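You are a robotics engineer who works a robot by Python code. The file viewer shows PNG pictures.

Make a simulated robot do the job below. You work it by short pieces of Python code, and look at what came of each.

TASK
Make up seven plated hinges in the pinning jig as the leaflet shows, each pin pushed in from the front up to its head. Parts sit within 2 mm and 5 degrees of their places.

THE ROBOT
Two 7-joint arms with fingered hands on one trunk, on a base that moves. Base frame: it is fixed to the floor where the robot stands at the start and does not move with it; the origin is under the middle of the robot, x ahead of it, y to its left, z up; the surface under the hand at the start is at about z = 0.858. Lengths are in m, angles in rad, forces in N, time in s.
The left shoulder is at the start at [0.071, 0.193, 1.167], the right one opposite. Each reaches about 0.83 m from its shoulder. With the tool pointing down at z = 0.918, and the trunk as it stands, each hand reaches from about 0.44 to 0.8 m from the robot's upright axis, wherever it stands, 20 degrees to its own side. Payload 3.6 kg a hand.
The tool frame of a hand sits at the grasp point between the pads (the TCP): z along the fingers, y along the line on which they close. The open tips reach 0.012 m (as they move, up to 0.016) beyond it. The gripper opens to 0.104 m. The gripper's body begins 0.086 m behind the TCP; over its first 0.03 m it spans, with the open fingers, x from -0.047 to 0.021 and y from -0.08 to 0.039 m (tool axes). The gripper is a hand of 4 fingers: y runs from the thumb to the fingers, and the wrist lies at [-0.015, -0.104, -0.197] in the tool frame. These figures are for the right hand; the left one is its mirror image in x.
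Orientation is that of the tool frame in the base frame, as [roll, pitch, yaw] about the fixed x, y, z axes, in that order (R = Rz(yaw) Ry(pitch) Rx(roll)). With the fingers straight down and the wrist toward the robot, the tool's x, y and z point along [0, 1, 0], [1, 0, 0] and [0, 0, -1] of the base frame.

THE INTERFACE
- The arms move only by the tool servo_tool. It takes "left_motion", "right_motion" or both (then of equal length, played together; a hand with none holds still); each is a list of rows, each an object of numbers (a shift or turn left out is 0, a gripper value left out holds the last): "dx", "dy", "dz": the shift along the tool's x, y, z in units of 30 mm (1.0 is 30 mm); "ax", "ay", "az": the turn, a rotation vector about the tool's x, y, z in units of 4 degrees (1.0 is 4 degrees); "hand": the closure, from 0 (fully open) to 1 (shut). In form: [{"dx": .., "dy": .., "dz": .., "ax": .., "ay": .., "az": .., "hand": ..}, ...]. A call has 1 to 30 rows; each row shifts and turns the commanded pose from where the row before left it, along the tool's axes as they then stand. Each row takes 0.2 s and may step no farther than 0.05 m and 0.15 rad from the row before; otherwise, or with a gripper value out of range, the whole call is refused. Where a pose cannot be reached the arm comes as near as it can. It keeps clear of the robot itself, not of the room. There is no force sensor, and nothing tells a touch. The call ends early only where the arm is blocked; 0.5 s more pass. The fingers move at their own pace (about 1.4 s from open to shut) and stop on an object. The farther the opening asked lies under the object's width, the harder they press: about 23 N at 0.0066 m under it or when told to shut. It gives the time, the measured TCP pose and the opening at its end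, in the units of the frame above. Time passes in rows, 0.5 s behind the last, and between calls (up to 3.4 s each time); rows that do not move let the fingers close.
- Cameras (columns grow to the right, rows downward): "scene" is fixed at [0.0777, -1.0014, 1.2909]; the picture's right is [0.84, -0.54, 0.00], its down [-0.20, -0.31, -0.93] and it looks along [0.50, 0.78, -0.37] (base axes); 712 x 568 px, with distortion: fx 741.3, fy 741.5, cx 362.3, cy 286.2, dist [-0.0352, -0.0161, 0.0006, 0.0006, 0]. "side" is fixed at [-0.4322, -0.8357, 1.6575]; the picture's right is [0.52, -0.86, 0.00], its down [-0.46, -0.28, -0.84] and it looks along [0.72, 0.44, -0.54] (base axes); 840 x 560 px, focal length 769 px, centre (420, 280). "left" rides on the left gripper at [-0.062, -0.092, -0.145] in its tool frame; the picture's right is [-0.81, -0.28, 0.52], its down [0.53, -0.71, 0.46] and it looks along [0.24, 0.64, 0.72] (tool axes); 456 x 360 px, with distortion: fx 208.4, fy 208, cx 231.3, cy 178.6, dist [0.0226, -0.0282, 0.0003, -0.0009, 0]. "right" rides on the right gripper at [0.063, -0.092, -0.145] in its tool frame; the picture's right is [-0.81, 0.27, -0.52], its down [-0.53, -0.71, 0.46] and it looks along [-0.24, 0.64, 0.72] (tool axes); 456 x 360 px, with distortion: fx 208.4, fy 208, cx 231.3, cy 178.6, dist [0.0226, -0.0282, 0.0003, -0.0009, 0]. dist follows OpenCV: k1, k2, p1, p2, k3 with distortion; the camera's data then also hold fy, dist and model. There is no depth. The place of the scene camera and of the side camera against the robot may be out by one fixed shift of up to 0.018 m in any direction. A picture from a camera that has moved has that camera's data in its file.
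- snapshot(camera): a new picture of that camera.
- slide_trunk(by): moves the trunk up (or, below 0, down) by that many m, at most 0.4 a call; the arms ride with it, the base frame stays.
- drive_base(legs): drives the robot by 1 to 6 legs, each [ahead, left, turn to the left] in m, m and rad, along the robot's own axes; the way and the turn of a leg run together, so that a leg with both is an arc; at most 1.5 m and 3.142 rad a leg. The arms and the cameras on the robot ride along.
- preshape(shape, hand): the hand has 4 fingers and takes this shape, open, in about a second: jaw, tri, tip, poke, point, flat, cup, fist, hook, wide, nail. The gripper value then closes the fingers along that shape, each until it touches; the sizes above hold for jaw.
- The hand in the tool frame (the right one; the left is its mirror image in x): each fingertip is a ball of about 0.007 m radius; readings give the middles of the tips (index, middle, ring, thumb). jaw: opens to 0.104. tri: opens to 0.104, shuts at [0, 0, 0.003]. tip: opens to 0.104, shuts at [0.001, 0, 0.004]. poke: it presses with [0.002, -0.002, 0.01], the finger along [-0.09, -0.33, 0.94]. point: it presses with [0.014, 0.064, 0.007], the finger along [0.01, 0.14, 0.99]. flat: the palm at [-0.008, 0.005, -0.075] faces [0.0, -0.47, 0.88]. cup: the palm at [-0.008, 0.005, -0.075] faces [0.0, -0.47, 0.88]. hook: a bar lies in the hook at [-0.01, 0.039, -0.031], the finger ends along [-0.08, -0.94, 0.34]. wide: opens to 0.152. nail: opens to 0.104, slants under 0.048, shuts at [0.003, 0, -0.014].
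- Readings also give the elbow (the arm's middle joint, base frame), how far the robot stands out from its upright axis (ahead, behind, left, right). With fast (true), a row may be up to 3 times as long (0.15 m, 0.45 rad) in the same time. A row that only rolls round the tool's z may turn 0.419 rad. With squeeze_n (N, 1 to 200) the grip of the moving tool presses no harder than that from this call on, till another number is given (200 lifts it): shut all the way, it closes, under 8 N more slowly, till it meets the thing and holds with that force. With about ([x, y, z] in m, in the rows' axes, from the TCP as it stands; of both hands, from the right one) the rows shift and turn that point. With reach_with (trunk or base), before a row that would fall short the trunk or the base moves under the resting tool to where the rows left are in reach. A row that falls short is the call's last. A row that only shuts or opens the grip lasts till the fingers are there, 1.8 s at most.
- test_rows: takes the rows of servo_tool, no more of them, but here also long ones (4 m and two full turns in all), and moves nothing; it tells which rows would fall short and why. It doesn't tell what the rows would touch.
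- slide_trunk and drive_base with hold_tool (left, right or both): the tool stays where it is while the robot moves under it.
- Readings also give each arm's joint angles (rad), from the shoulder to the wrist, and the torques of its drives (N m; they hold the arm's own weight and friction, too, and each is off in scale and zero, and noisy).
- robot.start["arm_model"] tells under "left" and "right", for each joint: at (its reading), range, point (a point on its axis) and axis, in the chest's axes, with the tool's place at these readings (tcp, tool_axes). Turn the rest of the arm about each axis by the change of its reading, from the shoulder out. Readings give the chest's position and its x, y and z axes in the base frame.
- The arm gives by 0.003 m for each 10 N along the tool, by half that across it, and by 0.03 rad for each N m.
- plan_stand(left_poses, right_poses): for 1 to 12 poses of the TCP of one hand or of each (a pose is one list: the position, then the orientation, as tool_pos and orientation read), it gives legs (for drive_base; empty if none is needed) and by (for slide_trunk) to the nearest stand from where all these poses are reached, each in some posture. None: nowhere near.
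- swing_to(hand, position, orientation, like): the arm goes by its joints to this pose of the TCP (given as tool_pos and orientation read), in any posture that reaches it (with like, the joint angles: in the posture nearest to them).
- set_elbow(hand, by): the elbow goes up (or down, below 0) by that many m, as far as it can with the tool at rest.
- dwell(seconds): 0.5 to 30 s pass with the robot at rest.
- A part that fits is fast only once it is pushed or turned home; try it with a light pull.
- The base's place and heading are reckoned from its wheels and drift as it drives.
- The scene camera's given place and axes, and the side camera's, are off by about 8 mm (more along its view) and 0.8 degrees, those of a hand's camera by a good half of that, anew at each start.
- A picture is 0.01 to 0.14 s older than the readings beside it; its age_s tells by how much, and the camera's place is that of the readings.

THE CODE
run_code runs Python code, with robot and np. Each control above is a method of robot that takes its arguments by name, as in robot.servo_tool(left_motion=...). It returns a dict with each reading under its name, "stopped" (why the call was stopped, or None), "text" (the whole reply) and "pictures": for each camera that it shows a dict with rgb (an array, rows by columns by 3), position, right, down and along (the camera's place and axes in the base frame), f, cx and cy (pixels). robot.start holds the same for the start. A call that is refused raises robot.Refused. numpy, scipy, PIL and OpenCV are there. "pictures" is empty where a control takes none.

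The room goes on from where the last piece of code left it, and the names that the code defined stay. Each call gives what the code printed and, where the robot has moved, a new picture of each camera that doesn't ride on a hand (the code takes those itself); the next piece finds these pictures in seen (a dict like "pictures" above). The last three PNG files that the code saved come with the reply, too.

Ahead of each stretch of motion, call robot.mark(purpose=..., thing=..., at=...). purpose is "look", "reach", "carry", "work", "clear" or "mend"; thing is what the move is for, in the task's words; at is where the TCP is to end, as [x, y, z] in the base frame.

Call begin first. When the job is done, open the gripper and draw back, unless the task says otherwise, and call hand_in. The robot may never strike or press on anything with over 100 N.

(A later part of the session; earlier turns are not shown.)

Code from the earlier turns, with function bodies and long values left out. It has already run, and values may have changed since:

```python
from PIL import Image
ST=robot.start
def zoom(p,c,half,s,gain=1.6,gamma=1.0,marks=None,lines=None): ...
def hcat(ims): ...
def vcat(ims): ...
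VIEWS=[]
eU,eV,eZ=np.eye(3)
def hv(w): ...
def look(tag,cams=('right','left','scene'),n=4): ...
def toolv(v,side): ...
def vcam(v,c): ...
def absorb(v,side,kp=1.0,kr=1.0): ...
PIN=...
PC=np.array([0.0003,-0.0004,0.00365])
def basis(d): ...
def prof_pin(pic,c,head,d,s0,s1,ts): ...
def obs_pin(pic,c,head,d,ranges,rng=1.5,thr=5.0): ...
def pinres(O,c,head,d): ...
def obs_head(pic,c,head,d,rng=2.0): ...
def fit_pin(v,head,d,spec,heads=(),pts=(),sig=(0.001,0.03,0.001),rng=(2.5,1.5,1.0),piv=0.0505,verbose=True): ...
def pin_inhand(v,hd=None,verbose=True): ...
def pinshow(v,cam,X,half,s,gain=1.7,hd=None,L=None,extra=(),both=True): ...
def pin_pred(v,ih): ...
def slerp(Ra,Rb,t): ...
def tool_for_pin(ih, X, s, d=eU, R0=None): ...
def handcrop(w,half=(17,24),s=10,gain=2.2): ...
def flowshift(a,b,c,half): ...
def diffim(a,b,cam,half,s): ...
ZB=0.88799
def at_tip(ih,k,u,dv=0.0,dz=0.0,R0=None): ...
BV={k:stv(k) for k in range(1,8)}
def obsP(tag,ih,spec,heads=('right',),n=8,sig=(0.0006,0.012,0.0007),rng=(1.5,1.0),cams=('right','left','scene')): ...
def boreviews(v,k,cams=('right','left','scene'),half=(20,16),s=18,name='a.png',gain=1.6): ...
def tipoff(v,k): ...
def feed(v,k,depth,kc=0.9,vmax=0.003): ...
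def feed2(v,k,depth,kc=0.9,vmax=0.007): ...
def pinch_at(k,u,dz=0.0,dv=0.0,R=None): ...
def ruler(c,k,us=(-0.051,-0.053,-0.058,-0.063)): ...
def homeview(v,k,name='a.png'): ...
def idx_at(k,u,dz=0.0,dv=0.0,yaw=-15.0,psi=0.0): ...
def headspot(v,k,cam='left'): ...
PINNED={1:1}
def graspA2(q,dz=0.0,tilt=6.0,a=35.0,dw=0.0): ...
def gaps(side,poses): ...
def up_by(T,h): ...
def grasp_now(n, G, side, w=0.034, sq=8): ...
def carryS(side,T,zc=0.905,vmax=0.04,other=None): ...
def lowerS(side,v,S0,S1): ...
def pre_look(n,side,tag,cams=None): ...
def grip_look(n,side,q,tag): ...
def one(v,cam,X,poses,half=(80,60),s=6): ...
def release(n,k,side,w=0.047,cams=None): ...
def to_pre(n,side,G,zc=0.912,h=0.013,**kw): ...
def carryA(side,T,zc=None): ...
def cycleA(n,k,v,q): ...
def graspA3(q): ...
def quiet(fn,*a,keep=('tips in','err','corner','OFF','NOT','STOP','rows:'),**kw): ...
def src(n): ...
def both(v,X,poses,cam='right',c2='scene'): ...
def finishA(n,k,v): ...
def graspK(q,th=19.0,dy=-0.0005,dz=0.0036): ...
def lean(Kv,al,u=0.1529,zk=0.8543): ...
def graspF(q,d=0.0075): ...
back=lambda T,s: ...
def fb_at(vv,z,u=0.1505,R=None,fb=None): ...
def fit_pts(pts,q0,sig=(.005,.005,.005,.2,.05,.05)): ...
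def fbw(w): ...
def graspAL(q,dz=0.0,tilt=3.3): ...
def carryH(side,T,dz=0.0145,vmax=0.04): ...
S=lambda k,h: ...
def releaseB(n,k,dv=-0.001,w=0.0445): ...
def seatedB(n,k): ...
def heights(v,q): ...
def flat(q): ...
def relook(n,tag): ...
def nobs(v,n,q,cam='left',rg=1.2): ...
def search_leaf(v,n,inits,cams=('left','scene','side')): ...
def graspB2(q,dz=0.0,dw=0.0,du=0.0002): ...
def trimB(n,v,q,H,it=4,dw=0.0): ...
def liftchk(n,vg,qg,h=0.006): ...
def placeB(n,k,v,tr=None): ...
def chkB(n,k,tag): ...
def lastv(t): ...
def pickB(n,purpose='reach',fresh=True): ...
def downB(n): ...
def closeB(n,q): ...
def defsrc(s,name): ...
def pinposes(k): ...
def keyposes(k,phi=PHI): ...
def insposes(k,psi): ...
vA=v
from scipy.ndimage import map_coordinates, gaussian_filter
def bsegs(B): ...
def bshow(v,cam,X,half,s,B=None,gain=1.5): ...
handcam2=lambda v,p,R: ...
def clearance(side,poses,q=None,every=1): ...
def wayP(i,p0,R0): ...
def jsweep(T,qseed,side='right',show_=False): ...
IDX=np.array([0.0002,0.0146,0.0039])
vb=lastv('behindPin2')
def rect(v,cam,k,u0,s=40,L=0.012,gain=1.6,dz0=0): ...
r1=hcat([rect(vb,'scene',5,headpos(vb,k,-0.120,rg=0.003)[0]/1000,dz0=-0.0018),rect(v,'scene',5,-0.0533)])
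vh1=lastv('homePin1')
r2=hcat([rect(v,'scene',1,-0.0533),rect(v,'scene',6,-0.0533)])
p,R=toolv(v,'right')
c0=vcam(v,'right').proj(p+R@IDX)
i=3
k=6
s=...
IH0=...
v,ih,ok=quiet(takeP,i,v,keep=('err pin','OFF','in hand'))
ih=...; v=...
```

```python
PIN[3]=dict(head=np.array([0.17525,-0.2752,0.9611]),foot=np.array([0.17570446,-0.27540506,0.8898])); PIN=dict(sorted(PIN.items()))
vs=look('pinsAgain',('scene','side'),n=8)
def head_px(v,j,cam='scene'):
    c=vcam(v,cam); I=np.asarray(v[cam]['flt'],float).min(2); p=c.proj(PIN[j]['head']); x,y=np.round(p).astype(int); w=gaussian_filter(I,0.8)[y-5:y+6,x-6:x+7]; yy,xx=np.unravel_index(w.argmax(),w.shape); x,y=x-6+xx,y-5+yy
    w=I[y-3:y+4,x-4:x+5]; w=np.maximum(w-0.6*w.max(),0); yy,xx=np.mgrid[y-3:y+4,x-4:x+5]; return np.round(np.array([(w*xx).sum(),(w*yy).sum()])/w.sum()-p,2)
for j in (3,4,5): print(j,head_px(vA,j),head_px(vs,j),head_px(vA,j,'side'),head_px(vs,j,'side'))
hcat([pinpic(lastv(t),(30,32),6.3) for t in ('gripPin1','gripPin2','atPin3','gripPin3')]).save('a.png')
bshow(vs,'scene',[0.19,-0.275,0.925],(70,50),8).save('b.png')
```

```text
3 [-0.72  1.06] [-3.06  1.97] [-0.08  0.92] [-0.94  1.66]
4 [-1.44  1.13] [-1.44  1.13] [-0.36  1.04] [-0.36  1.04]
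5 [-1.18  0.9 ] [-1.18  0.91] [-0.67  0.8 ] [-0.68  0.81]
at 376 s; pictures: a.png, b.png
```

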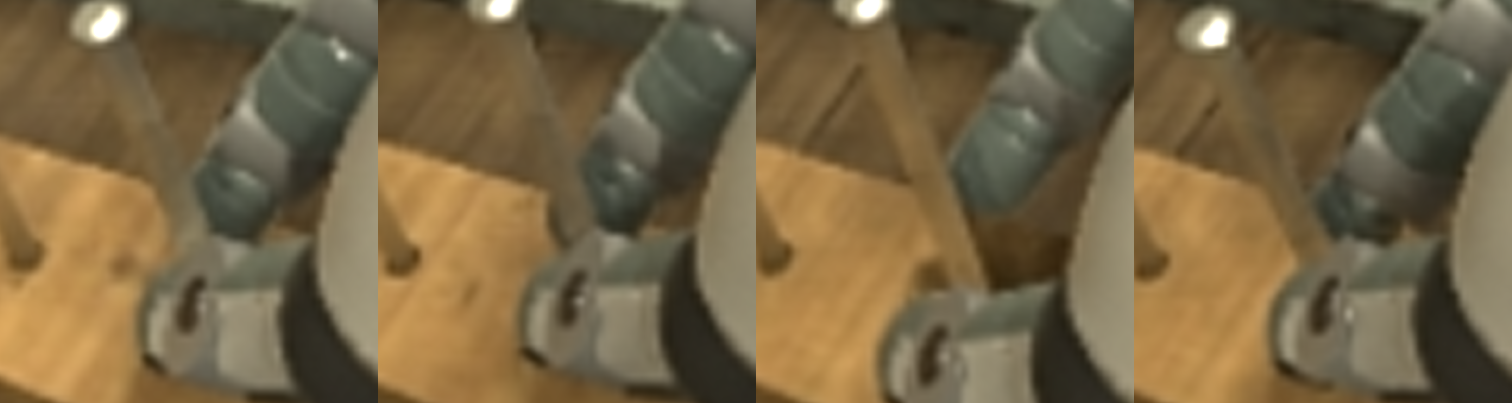

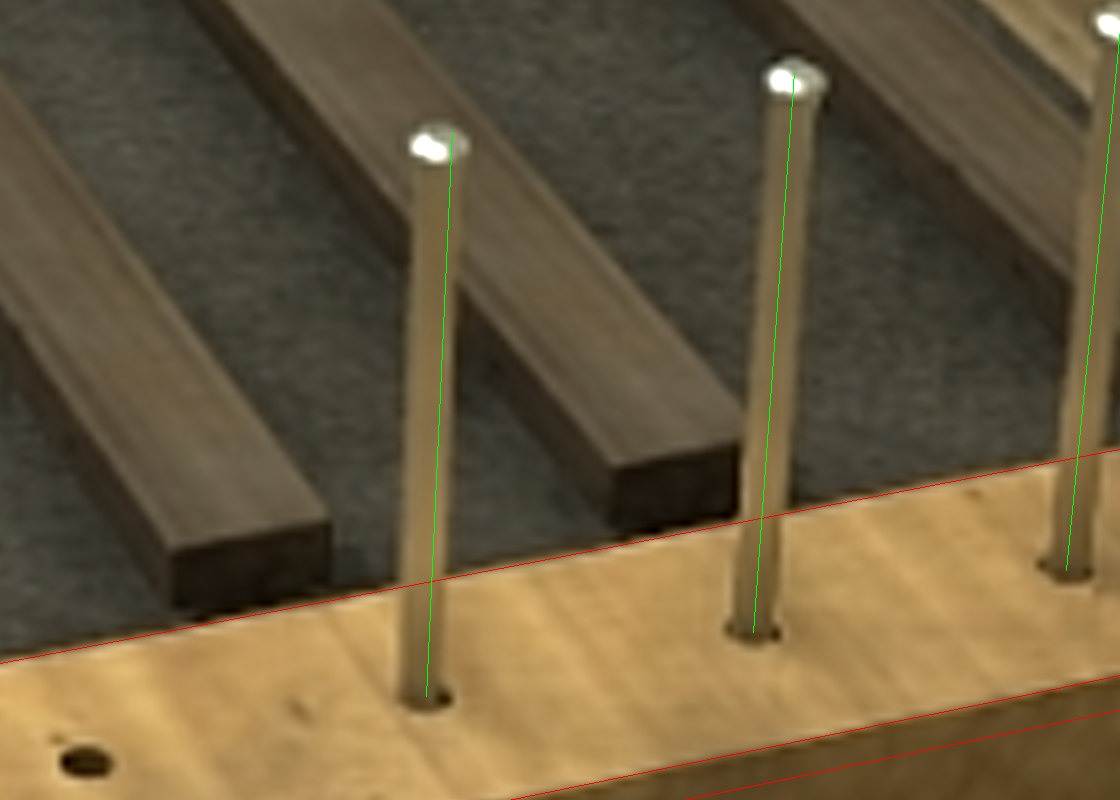

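```python
def lean(j,v,ref=(4,5)):
    A=[];b=[]
    for cam in ('scene','side'):
        c=vcam(v,cam); o=np.mean([head_px(vA,r,cam) for r in ref],0) if ref else REFO[cam]; X=PIN[j]['head']; A.append(np.c_[c.proj(X+[1e-3,0,0])-c.proj(X),c.proj(X+[0,1e-3,0])-c.proj(X)]); b.append(head_px(v,j,cam)-o)
    return np.linalg.lstsq(np.vstack(A),np.concatenate(b),rcond=None)[0]
REFO={cam:np.mean([head_px(vA,r,cam) for r in (4,5)],0) for cam in ('scene','side')}
for j in (3,4,5): print(j,np.round(lean(j,vs,None),2))
D=np.r_[lean(3,vs,None),0]/1000; PIN[3]['head']=PIN[3]['head']+D; PIN[3]['foot']=PIN[3]['foot']+0.19*(PIN[3]['head']-PIN[3]['foot'])*[1,1,0]; print(PIN[3])
s='''
RO=-0.0002; YO=-0.0004
def gripT(i,phi=None):
    R=pickM(AP,PHI if phi is None else phi); return pin_at(i,ZCOM)-R@(PC+RO*OUT+[0,YO,0]),R
def pin_err(v,i):
    p,R=toolv(v,'right'); X=R.T@(pin_at(i,(p+R@PC)[2])-p)-PC; e=np.array([X@OUT-RO,X[1]-YO,(p+R@PC)[2]-ZCOM])*1000
    c=vcam(v,'right'); O=[o for o in obs_shafts(v['right'],c,i,2.0) if o[0]==i]; h=R@OUT
    rs=[((o[3]-c.proj(o[1]))@o[2])/((c.proj(o[1]+1e-3*h)-c.proj(o[1]))@o[2]) for o in O]
    if len(rs)>=2: e[0]+=0.8*np.median(rs)
    print('err pin',np.round(e,2),'shaft resid',np.round(rs,2)); return e
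import cv2
def idxshift(v):
    g=lambda x:np.asarray(x['right']['flt'],np.float32); r=lastv('gripPin2'); p,R=toolv(r,'right'); x,y=np.round(vcam(r,'right').proj(p+R@np.array([0.001,0.016,-0.008]))).astype(int)
    T_=g(r)[y-9:y+6,x-5:x+7]; S_=g(v)[y-16:y+13,x-12:x+14]; M=cv2.matchTemplate(cv2.resize(S_,None,fx=4,fy=4,interpolation=cv2.INTER_CUBIC),cv2.resize(T_,None,fx=4,fy=4,interpolation=cv2.INTER_CUBIC),cv2.TM_CCOEFF_NORMED)
    yy,xx=np.unravel_index(M.argmax(),M.shape); return np.array([xx/4-7,yy/4-7]),round(float(M.max()),2)
def gripok(v,ih):
    f=np.array(ST['right_fingertips']); sh,m=idxshift(v); print('err grip index shift',sh,m,'gap %.1f'%(1000*(f[0,1]-f[3,1]))); return np.abs(sh).max()<1.6 and m>0.6
'''
defsrc(s,'gripT_v2')
print([idxshift(lastv(t)) for t in ('gripPin1','gripPin2','gripPin3','liftPin1')])
for t,j in (('atPin3',3),): print('old'); 
s=src('fetchP').replace("def fetchP(i,run=True,phi=None,start=None,extra=(),mid=None):","def fetchP(i,run=True,phi=None,hands=None,extra=(),mid=None,purpose='reach'):").replace("for x in a],{})","for x in a],hands or {})").replace("mark('reach'","mark(purpose")
defsrc(s,'fetchP_v2')
v=lastv('hovPin3'); absorb(v,'right',0.9,[.3,.3,.3])
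v=fetchP(3,hands={1:hv(0.016)},purpose='mend')
```

```text
3 [-2.02 -0.84]
4 [-0.2  -0.24]
5 [0.21 0.23]
{'head': array([ 0.17322542, -0.27604059,  0.9611    ]), 'foot': array([ 0.17523344, -0.27552581,  0.8898    ])}
[(array([0.  , 1.75]), 0.96), (array([0., 0.]), 1.0), (array([-2.25,  4.75]), 0.94), (array([-1.25,  2.75]), 0.97)]
old
err path 19 {'post': 36, 'pins': 7} {'arm_post': 104, 'margin': np.float64(0.14), 'err': np.float64(0.0), 'dq': np.float64(0.33), 'q': [1.3, 0.48, -0.5, 1.24, -0.13, -1.33, 2.09], 'elbow': [-0.27, -0.32, 0.99]}
19 rows: every row is in reach
right t 379.8 tcp [ 151.6 -279.2  913.4] meas-cmd mm [-4.1  1.4  0.5] mrad [-1.3  0.5 -5.4] width 16.5 elbow [-0.27 -0.34  1.02]
   q [1.39, 0.61, -0.76, 1.26, 0.04, -1.35, 2.26] tips [[-0.3, 14.8, 3.7], [-9.3, -2.8, -47.1], [0.4, -16.1, 2.7]]
err locP [1.57 0.68 2.57 1.99 0.85 1.18] sd [0.43 0.31 0.59] {'L': 48, 'R': 17, 'B': 2, 'S': 41} rms 0.17 heads [[-0.6, 0.4], [0.3, -0.3], [-0.1, 0.0], [0.4, 0.2], [-0.0, 0.2]]
err pin [15.2   0.37  2.57] shaft resid [ 0.69  0.2  -0.03 -0.12 -0.12 -0.19 -0.23  0.05]
at 380 s; pictures: scene, side, b.png
```

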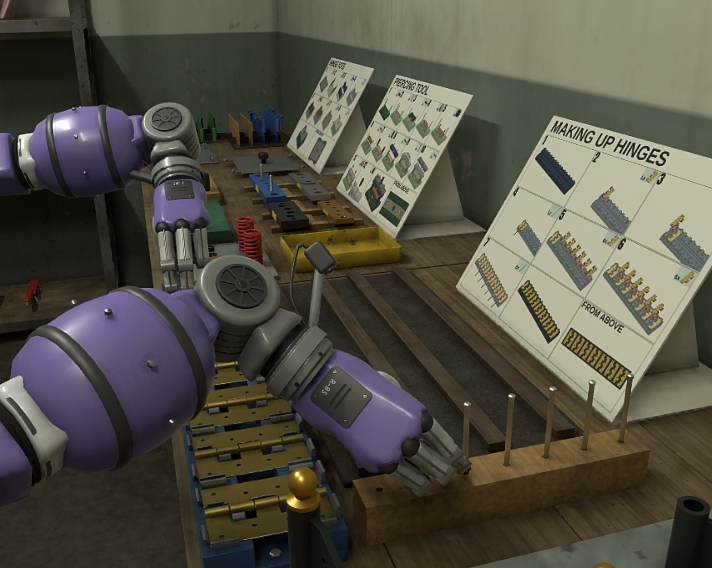

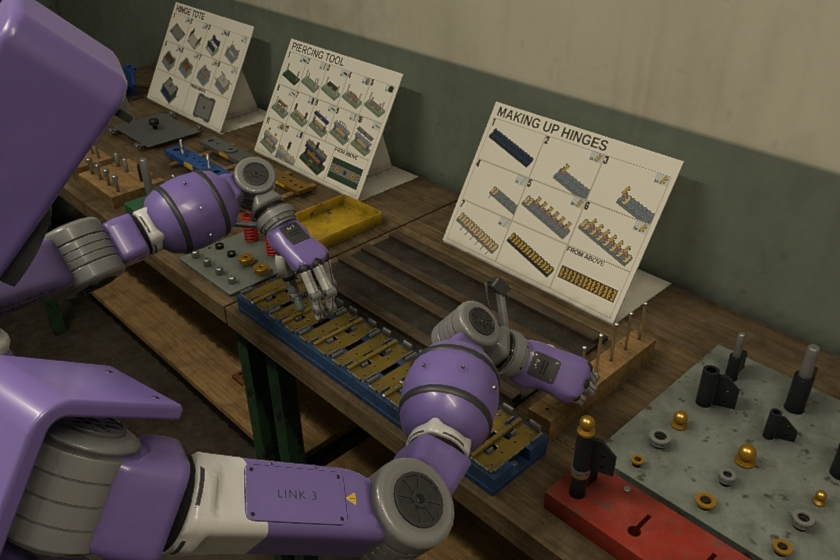

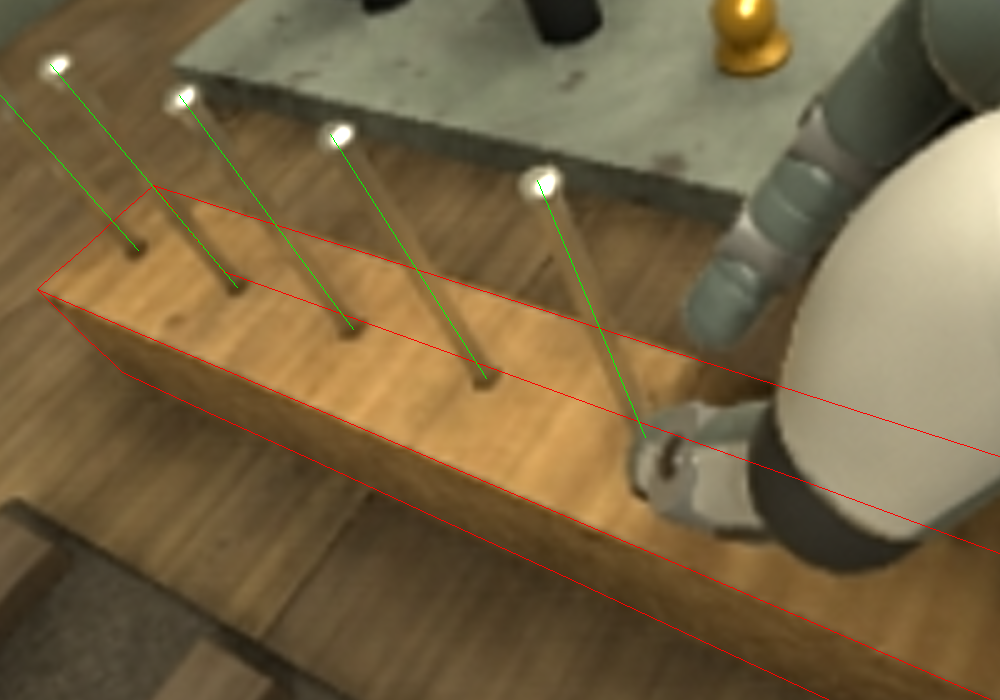

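```python
v,ih,ok=quiet(takeP,i,v,keep=('err pin','OFF','in hand')); print(ok,ST['right_grip_width'],ST['right_fingertips'])
hcat([pinpic(lastv(t),(30,32),6.3) for t in ('gripPin1','gripPin2','atPin3','gripPin3')]).save('a.png'); print(gripok(v,ih))
```

```text
err pin [0.83 0.75 0.09] shaft resid []
err pin [0.25 0.02 0.07] shaft resid []
  t 382.6 in hand: s 50.25 roll-out 0.39 y -0.85 | a 45.89 yaw 0.93
True 0.0 [[0.0013, 0.0055, 0.0043], [-0.0083, -0.0033, -0.0529], [-0.0254, -0.0071, -0.0597], [-0.0008, -0.0102, 0.0029]]
err grip index shift [-0.5  1.5] 0.97 gap 15.7
True
at 383 s; pictures: scene, side, a.png
```

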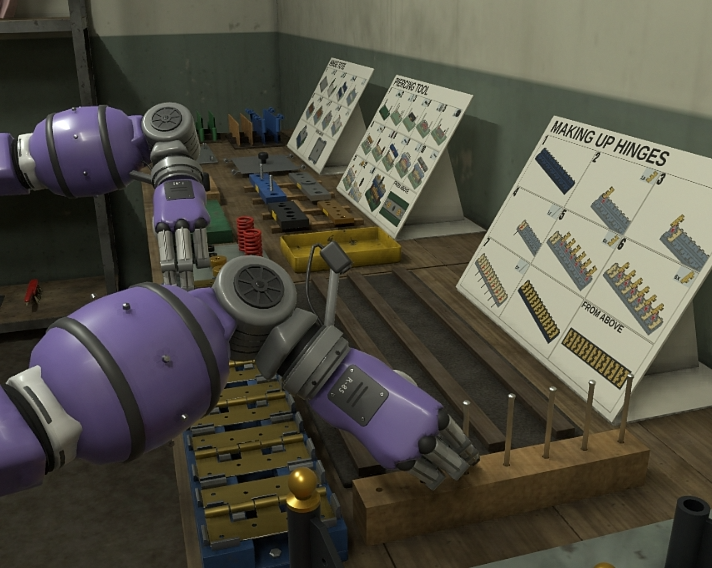

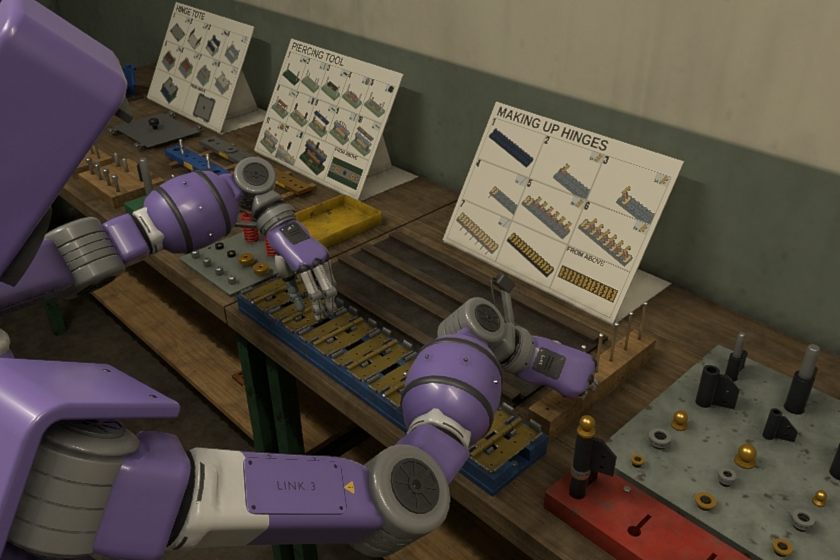

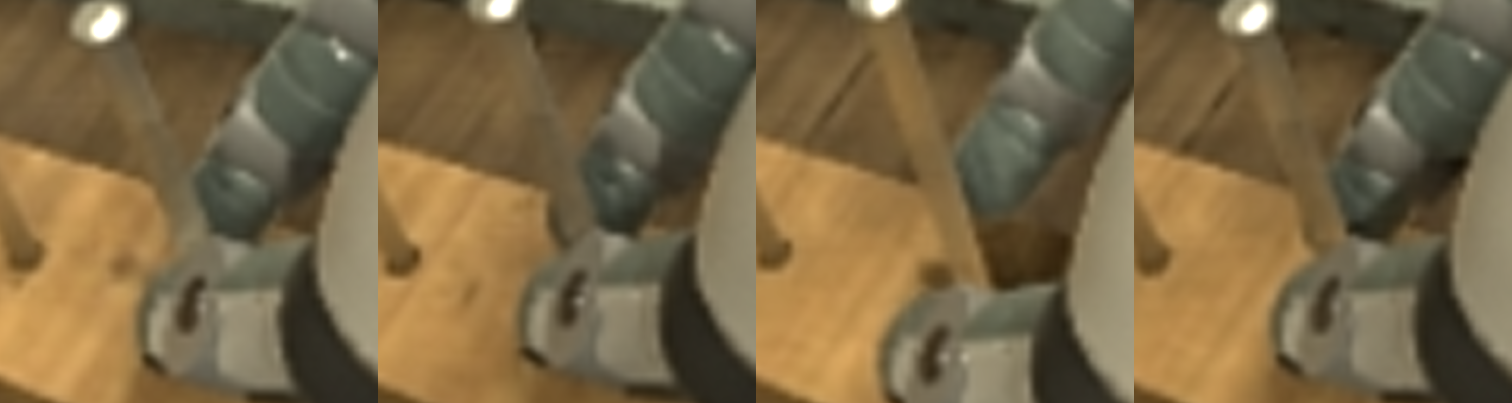

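```python
s='''
def liftP(i,k,ih):
    p0,R0=cm('right'); mark('carry','pin',at_tip(IH0,k,-0.063,R0=insM(AP,PSI))[0])
    play(('right',[map2odo(p0+[0,0,z],R0) for z in (0.005,0.016,0.028)],{}))
    v=look('liftPin%d'%i,('right',),n=5); v['right_d']=VIEWS[-2]['right_d']; p,R=prior_tool(v,'right'); d=v['right_d']; v['right_tool']=(p+d[:3],RV(d[3:])@R); v['right_cam']=handcam('right',*v['right_tool'])
    g=lambda x:np.asarray(x['right']['flt'],float).min(2); hp=[]
    for x in (lastv('gripPin%d'%i),v):
        q=vcam(v,'right').proj(pin_pred(v,ih)[0]); a,b=np.round(q).astype(int); w=gaussian_filter(g(x),1)[b-9:b+10,a-9:a+10]; yy,xx=np.unravel_index(w.argmax(),w.shape); hp.append((xx,yy,round(w.max())))
    sh,m=idxshift(v); print('err lift head',hp,'index',sh,m)
    return v,abs(hp[0][0]-hp[1][0])<=3 and abs(hp[0][1]-hp[1][1])<=3 and hp[1][2]>0.55*hp[0][2] and sh[1]<3.1
'''
defsrc(s,'liftP_v1')
s=src('carryP').replace("w=[(p0+[0,0,0.056],R0)","w=[(p0+[0,0,0.028],R0)").replace("for z in (0.005,0.016,0.031,0.045)]","for z in (0.006,0.017)]")
assert '(0.006,0.017)' in s; defsrc(s,'carryP_v3')
v,ok=liftP(i,k,ih); print(ok); pinpic(v).save('b.png')
if ok and carryP(i,k,IH0): v,ih=quiet(hoverP,i,k,IH0,keep=('err','in hand','pin head'))
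```

```text
right t 383.6 tcp [ 166.8 -276.   939. ] meas-cmd mm [-6.   1.4 -1.9] mrad [-1.9  0.3 -2.1] width 0.0 elbow [-0.26 -0.34  1.03]
   q [1.45, 0.57, -0.75, 1.2, 0.04, -1.36, 2.2] tips [[1.3, 5.5, 4.3], [-10.0, -3.0, -55.5], [-0.8, -10.2, 2.9]]
err lift head [(np.int64(11), np.int64(11), 171), (np.int64(10), np.int64(12), 163)] index [-0.5  1.5] 0.97
True
21 {'post': 61, 'pins': 32} {'arm_post': 104, 'margin': np.float64(0.13), 'err': np.float64(0.0), 'dq': np.float64(0.3), 'q': [1.52, 1.06, -1.33, 2.31, 0.65, -1.31, -0.56], 'elbow': [-0.32, -0.46, 1.08]} drift in hole 0.00
21 rows: every row is in reach
right t 388.3 tcp [-126.3 -170.2  888.2] meas-cmd mm [-6.2  1.6 -1.7] mrad [-4.7 -2.  -4.9] width 0.0 elbow [-0.31 -0.45  1.1 ]
   q [1.63, 1.06, -1.48, 2.33, 0.63, -1.29, -0.48] tips [[1.3, 5.5, 4.3], [-10.0, -3.0, -55.5], [-0.1, -9.0, 3.8]]
pin head [-169.14 -177.1   885.65] tip [ -63.95 -176.24  885.33] dir [ 1.      0.0081 -0.0031] sd [0.27 0.11 0.41 0.18 0.41] {'right': 7, 'left': 3, 'scene': 14} {'right': np.float32(0.64)} rms 0.39
  t 388.3 in hand: s 49.57 roll-out 0.97 y -0.82 | a 45.01 yaw -0.40
err hand [-1.9 -1.8 -2.  -1.5 -1.7  1.7] tip [-12.95  -1.78  -2.66] dir [ 0.5 -0.2]
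at 388 s; pictures: scene, side, b.png, a.png
```

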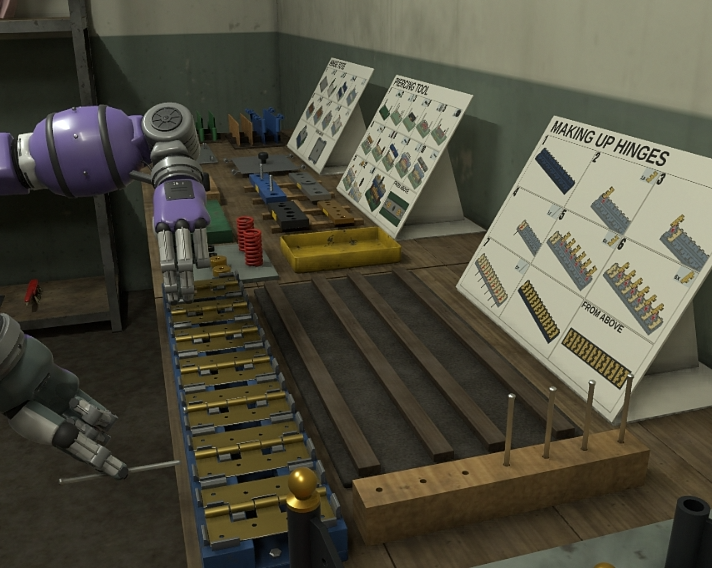

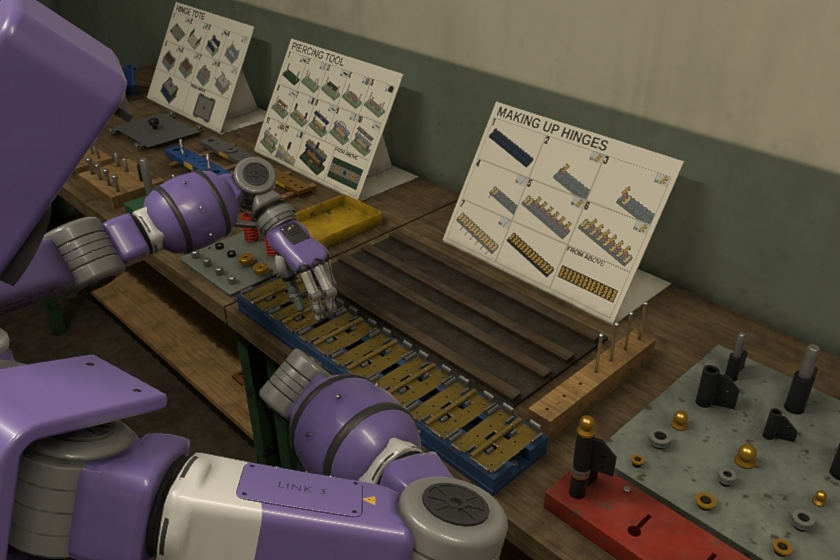

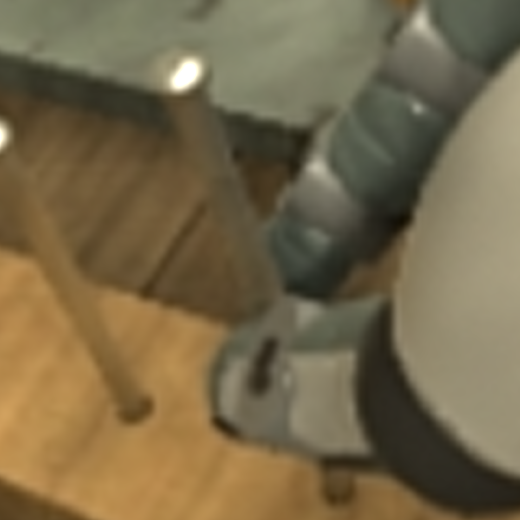

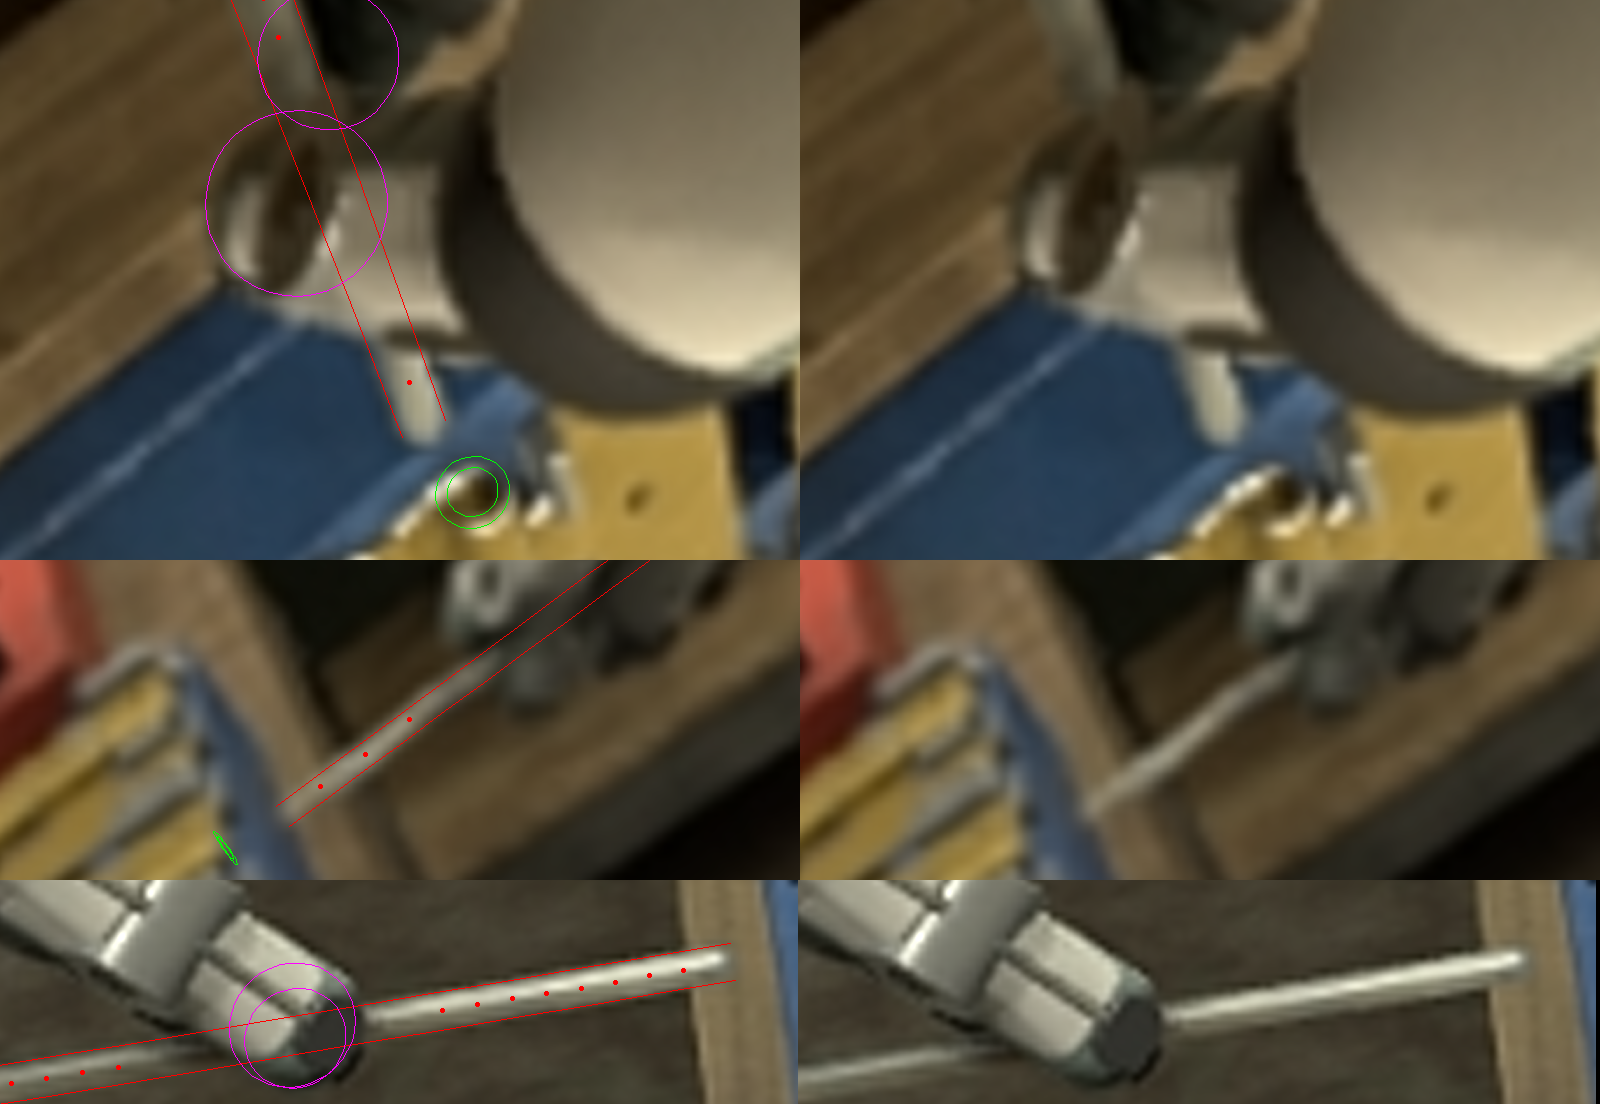

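```python
s='''
def sval(ih): return 1000*(PC-ih[0])@ih[1]
def enterP(i,k,v,ih):
    v,ih=nearP(i,k,v,ih); e=tipoff(v,k)*1000
    if np.hypot(e[1],e[2])>1.25 or e[0]>-1.0: print('NEAR OFF'); return v,ih,False
    return enter2P(i,k,v,ih)
def enter2P(i,k,v,ih):
    import shutil; shutil.copy('a.png','b.png')
    feed(v,k,0.007,kc=0.8,vmax=0.0035); v,ih2=seeP('entPin%d'%i,k,ih,SPECE); e=tipoff(v,k)*1000
    if np.hypot(e[1],e[2])>1.2 or e[0]<5 or abs(sval(ih2)-sval(ih))>1.3: print('ENTRY OFF'); return v,ih2,False
    feed2(v,k,0.036,kc=0.7); v,ih3=seeP('inPin%d'%i,k,ih2,SPECI); e=tipoff(v,k)*1000
    if e[0]<33.5 or abs(sval(ih3)-sval(ih))>2.0: print('FEED OFF'); return v,ih3,False
    return v,ih3,True
'''
defsrc(s,'enterP_v1')
v,ih,ok=quiet(enterP,i,k,v,ih,keep=('err','in hand','OFF')); print(ok)
```

```text
t 389.3 in hand: s 49.79 roll-out 0.82 y -1.05 | a 45.18 yaw -0.29
err hand [ 0.1  0.2  0.1 -0.1  1.7 -0.2] tip [-3.14  0.04  0.05] dir [-0.  -0.3]
  t 390.3 in hand: s 50.03 roll-out 0.81 y -1.20 | a 45.02 yaw -0.35
err hand [-0.2 -0.3 -0.6 -0.3  1.  -1.8] tip [ 6.5  -0.61 -0.36] dir [-0.1 -0.1]
  t 391.6 in hand: s 50.03 roll-out 0.77 y -1.28 | a 45.06 yaw -0.26
err hand [-0.2  0.1 -1.1 -1.7 -0.7 -2.2] tip [35.99  0.19 -0.58] dir [-0.  -0.1]
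True
at 392 s; pictures: scene, side, b.png, a.png
```

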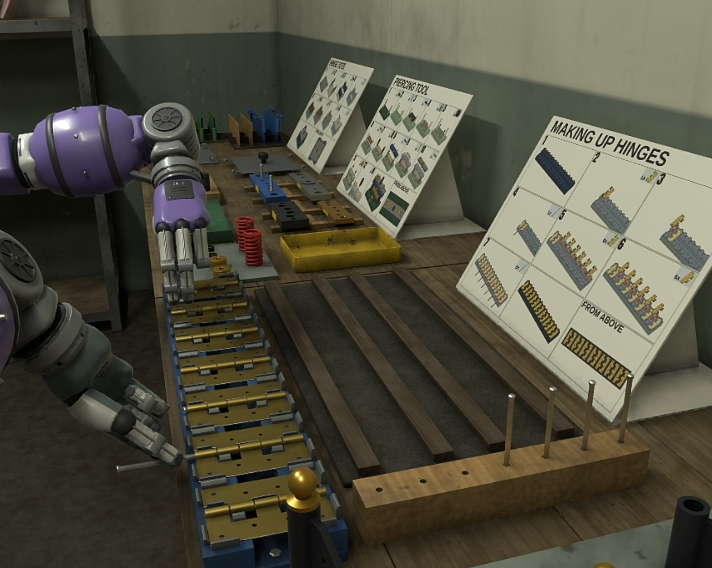

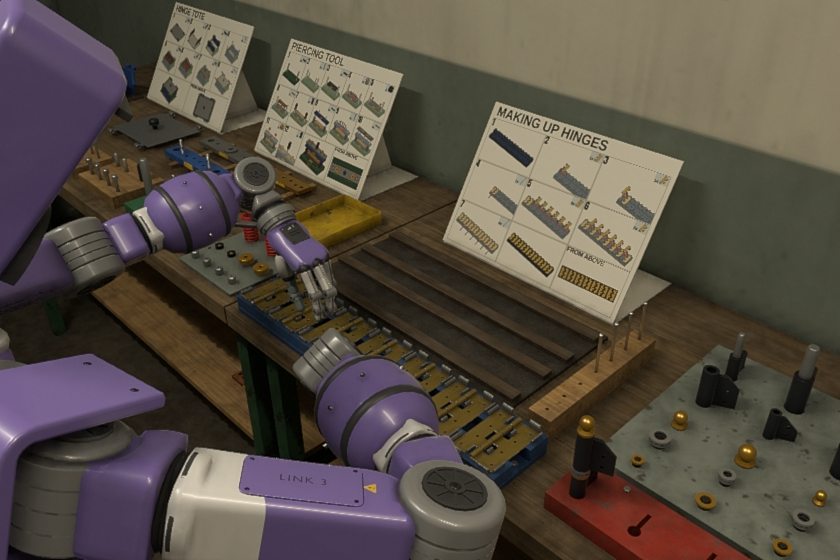

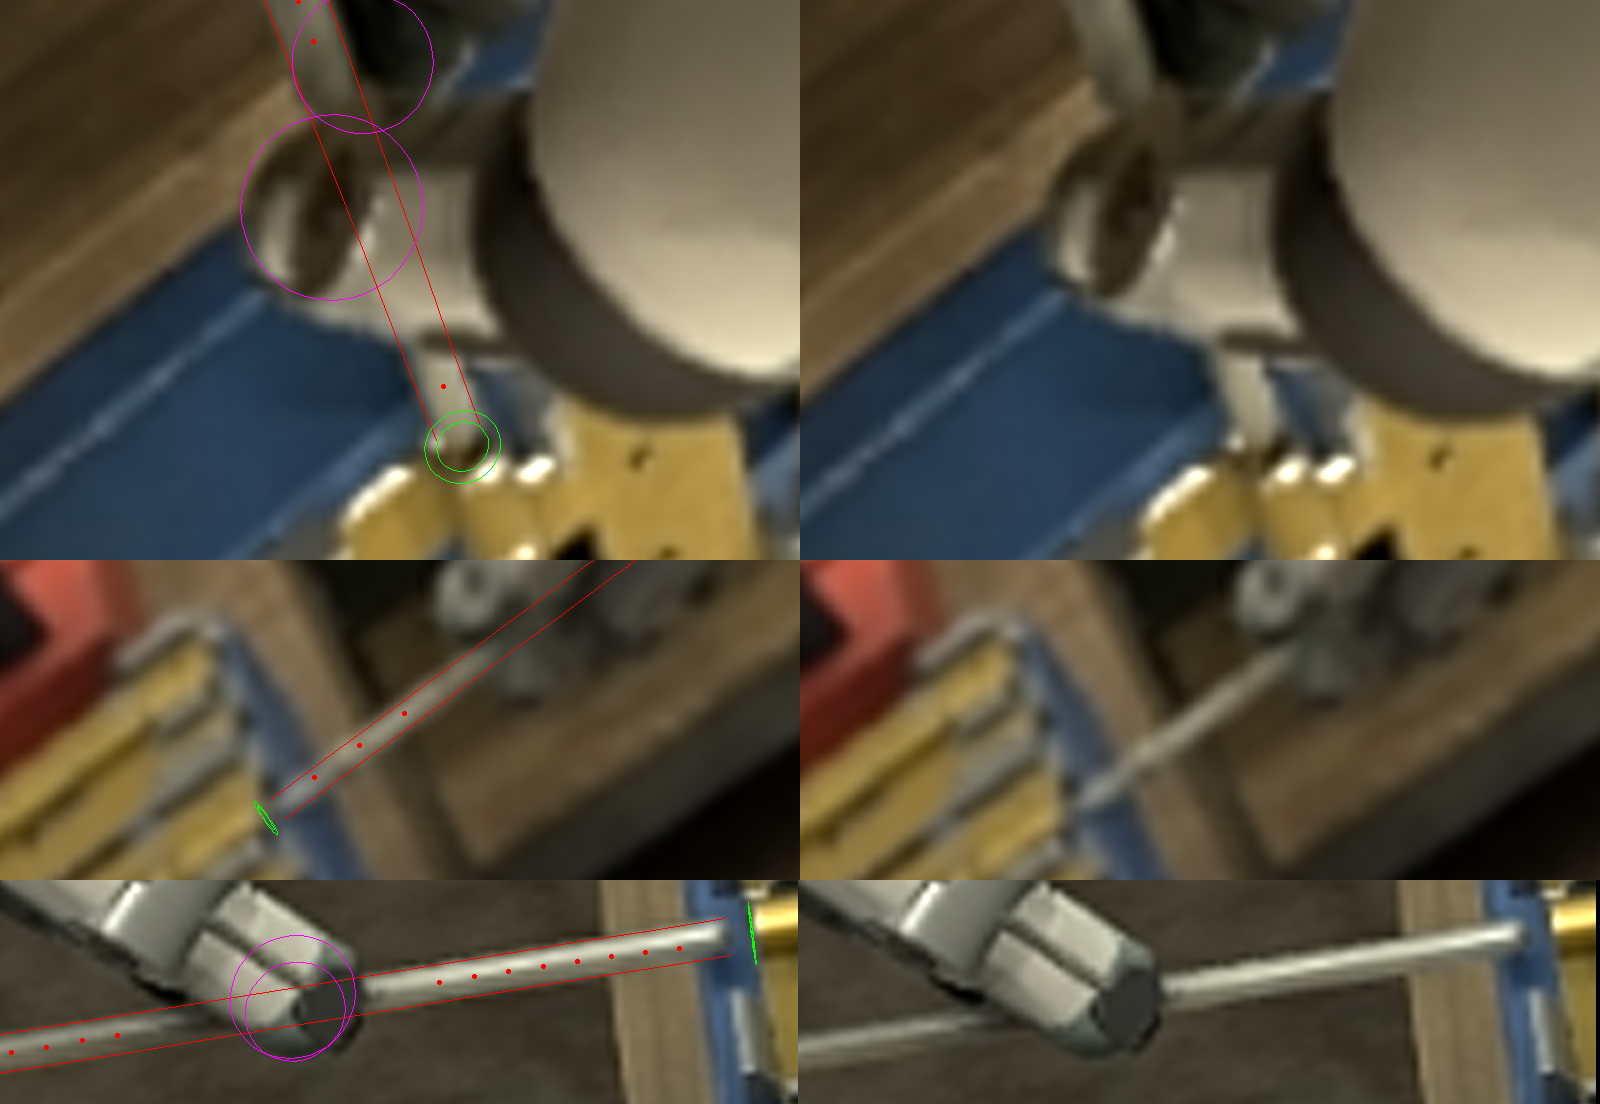

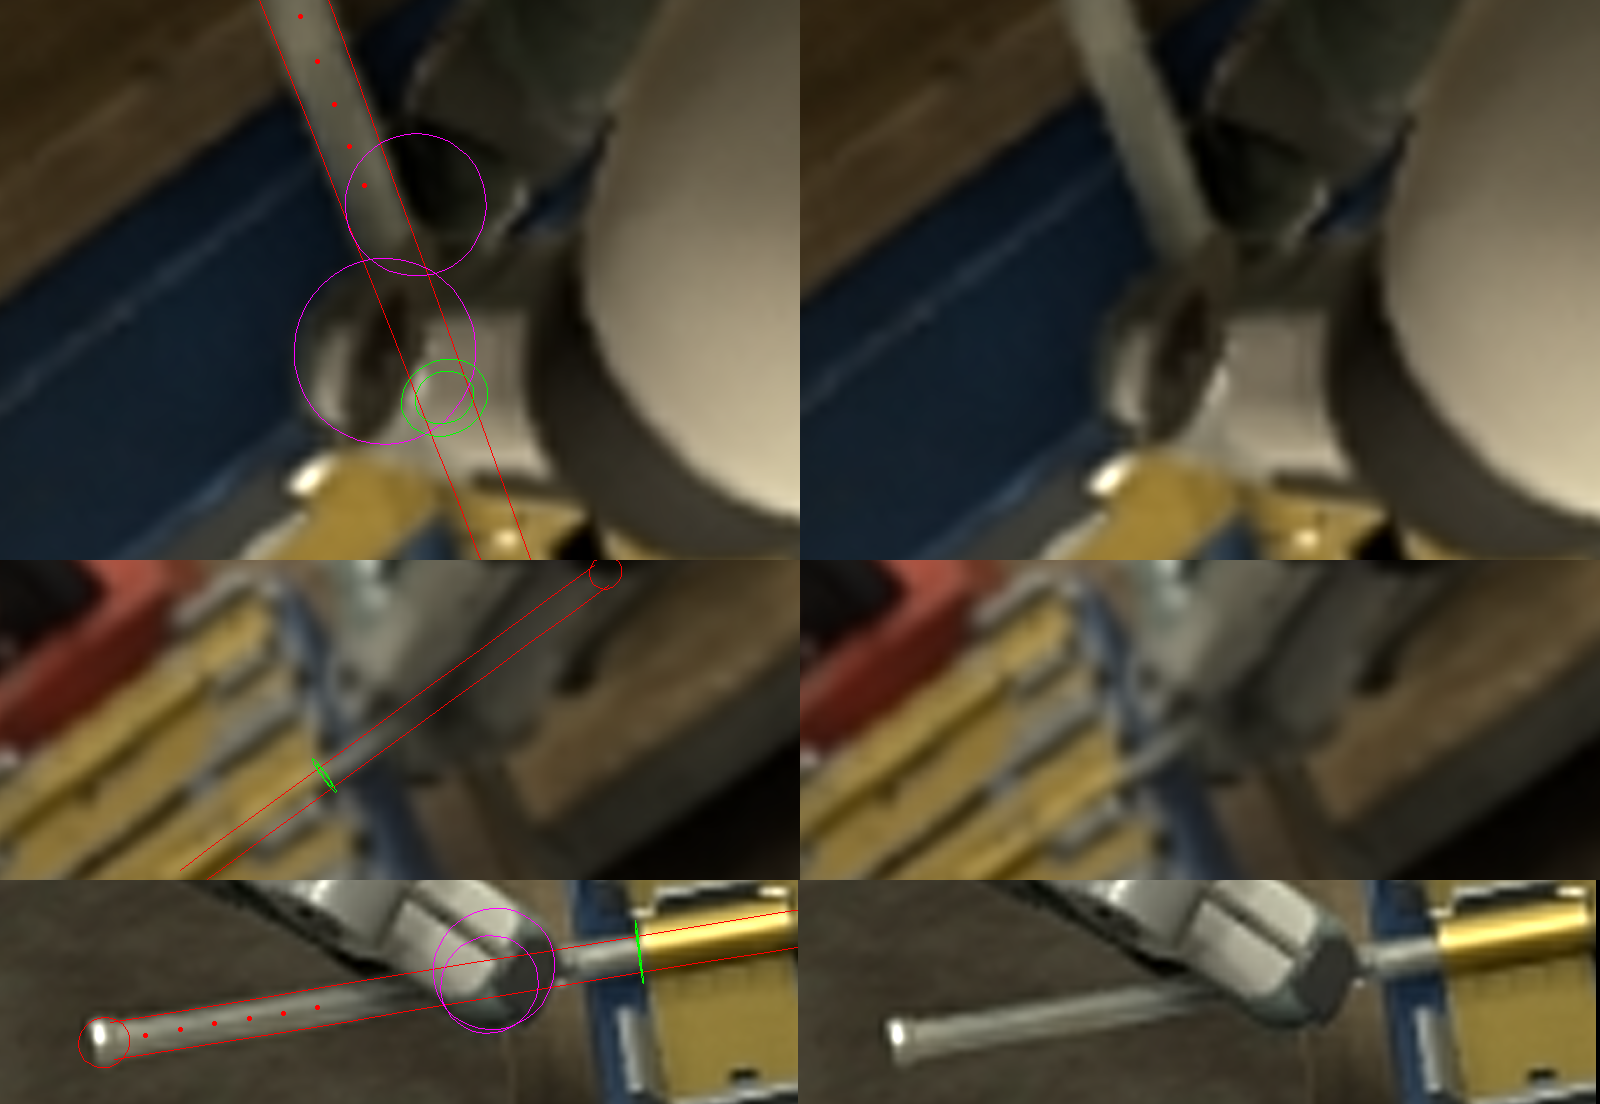

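```python
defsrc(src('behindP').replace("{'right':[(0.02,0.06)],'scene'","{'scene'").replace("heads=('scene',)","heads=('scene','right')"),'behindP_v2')
s='''
def finishP(i,k,v):
    v=behindP(i,k,v); h,d=v['pin']; p,R=toolv(v,'right'); X=p+R@IDX
    if not(-0.1235<h[0]<-0.115 and abs(h[1]-BV[k])<0.002 and -0.0035<h[2]-ZB<0.001 and np.abs((X-h)[1:]).max()<0.004): print('BEHIND OFF'); return v,False
    v=pushP(i,k,v); hp=headpos(v,k,-0.0645,rg=0.0065); print('err head',hp)
    if not(hp[1]>70 and hp[0]>-67.5): print('PUSH OFF'); return v,False
    v=homeP(i,k,v,u=-0.0590,dz=0.0030); return v,True
'''
defsrc(s,'finishP_v1')
v,ok=quiet(finishP,i,k,v,keep=('err','OFF')); print(ok)
```

```text
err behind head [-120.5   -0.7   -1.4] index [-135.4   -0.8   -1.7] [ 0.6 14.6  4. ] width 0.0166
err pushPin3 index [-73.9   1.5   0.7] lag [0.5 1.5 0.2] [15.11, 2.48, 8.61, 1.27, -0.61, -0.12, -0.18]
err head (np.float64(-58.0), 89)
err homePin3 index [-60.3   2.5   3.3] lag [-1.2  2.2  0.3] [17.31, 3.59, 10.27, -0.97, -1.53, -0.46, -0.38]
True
at 398 s; pictures: scene, side, a.png
```

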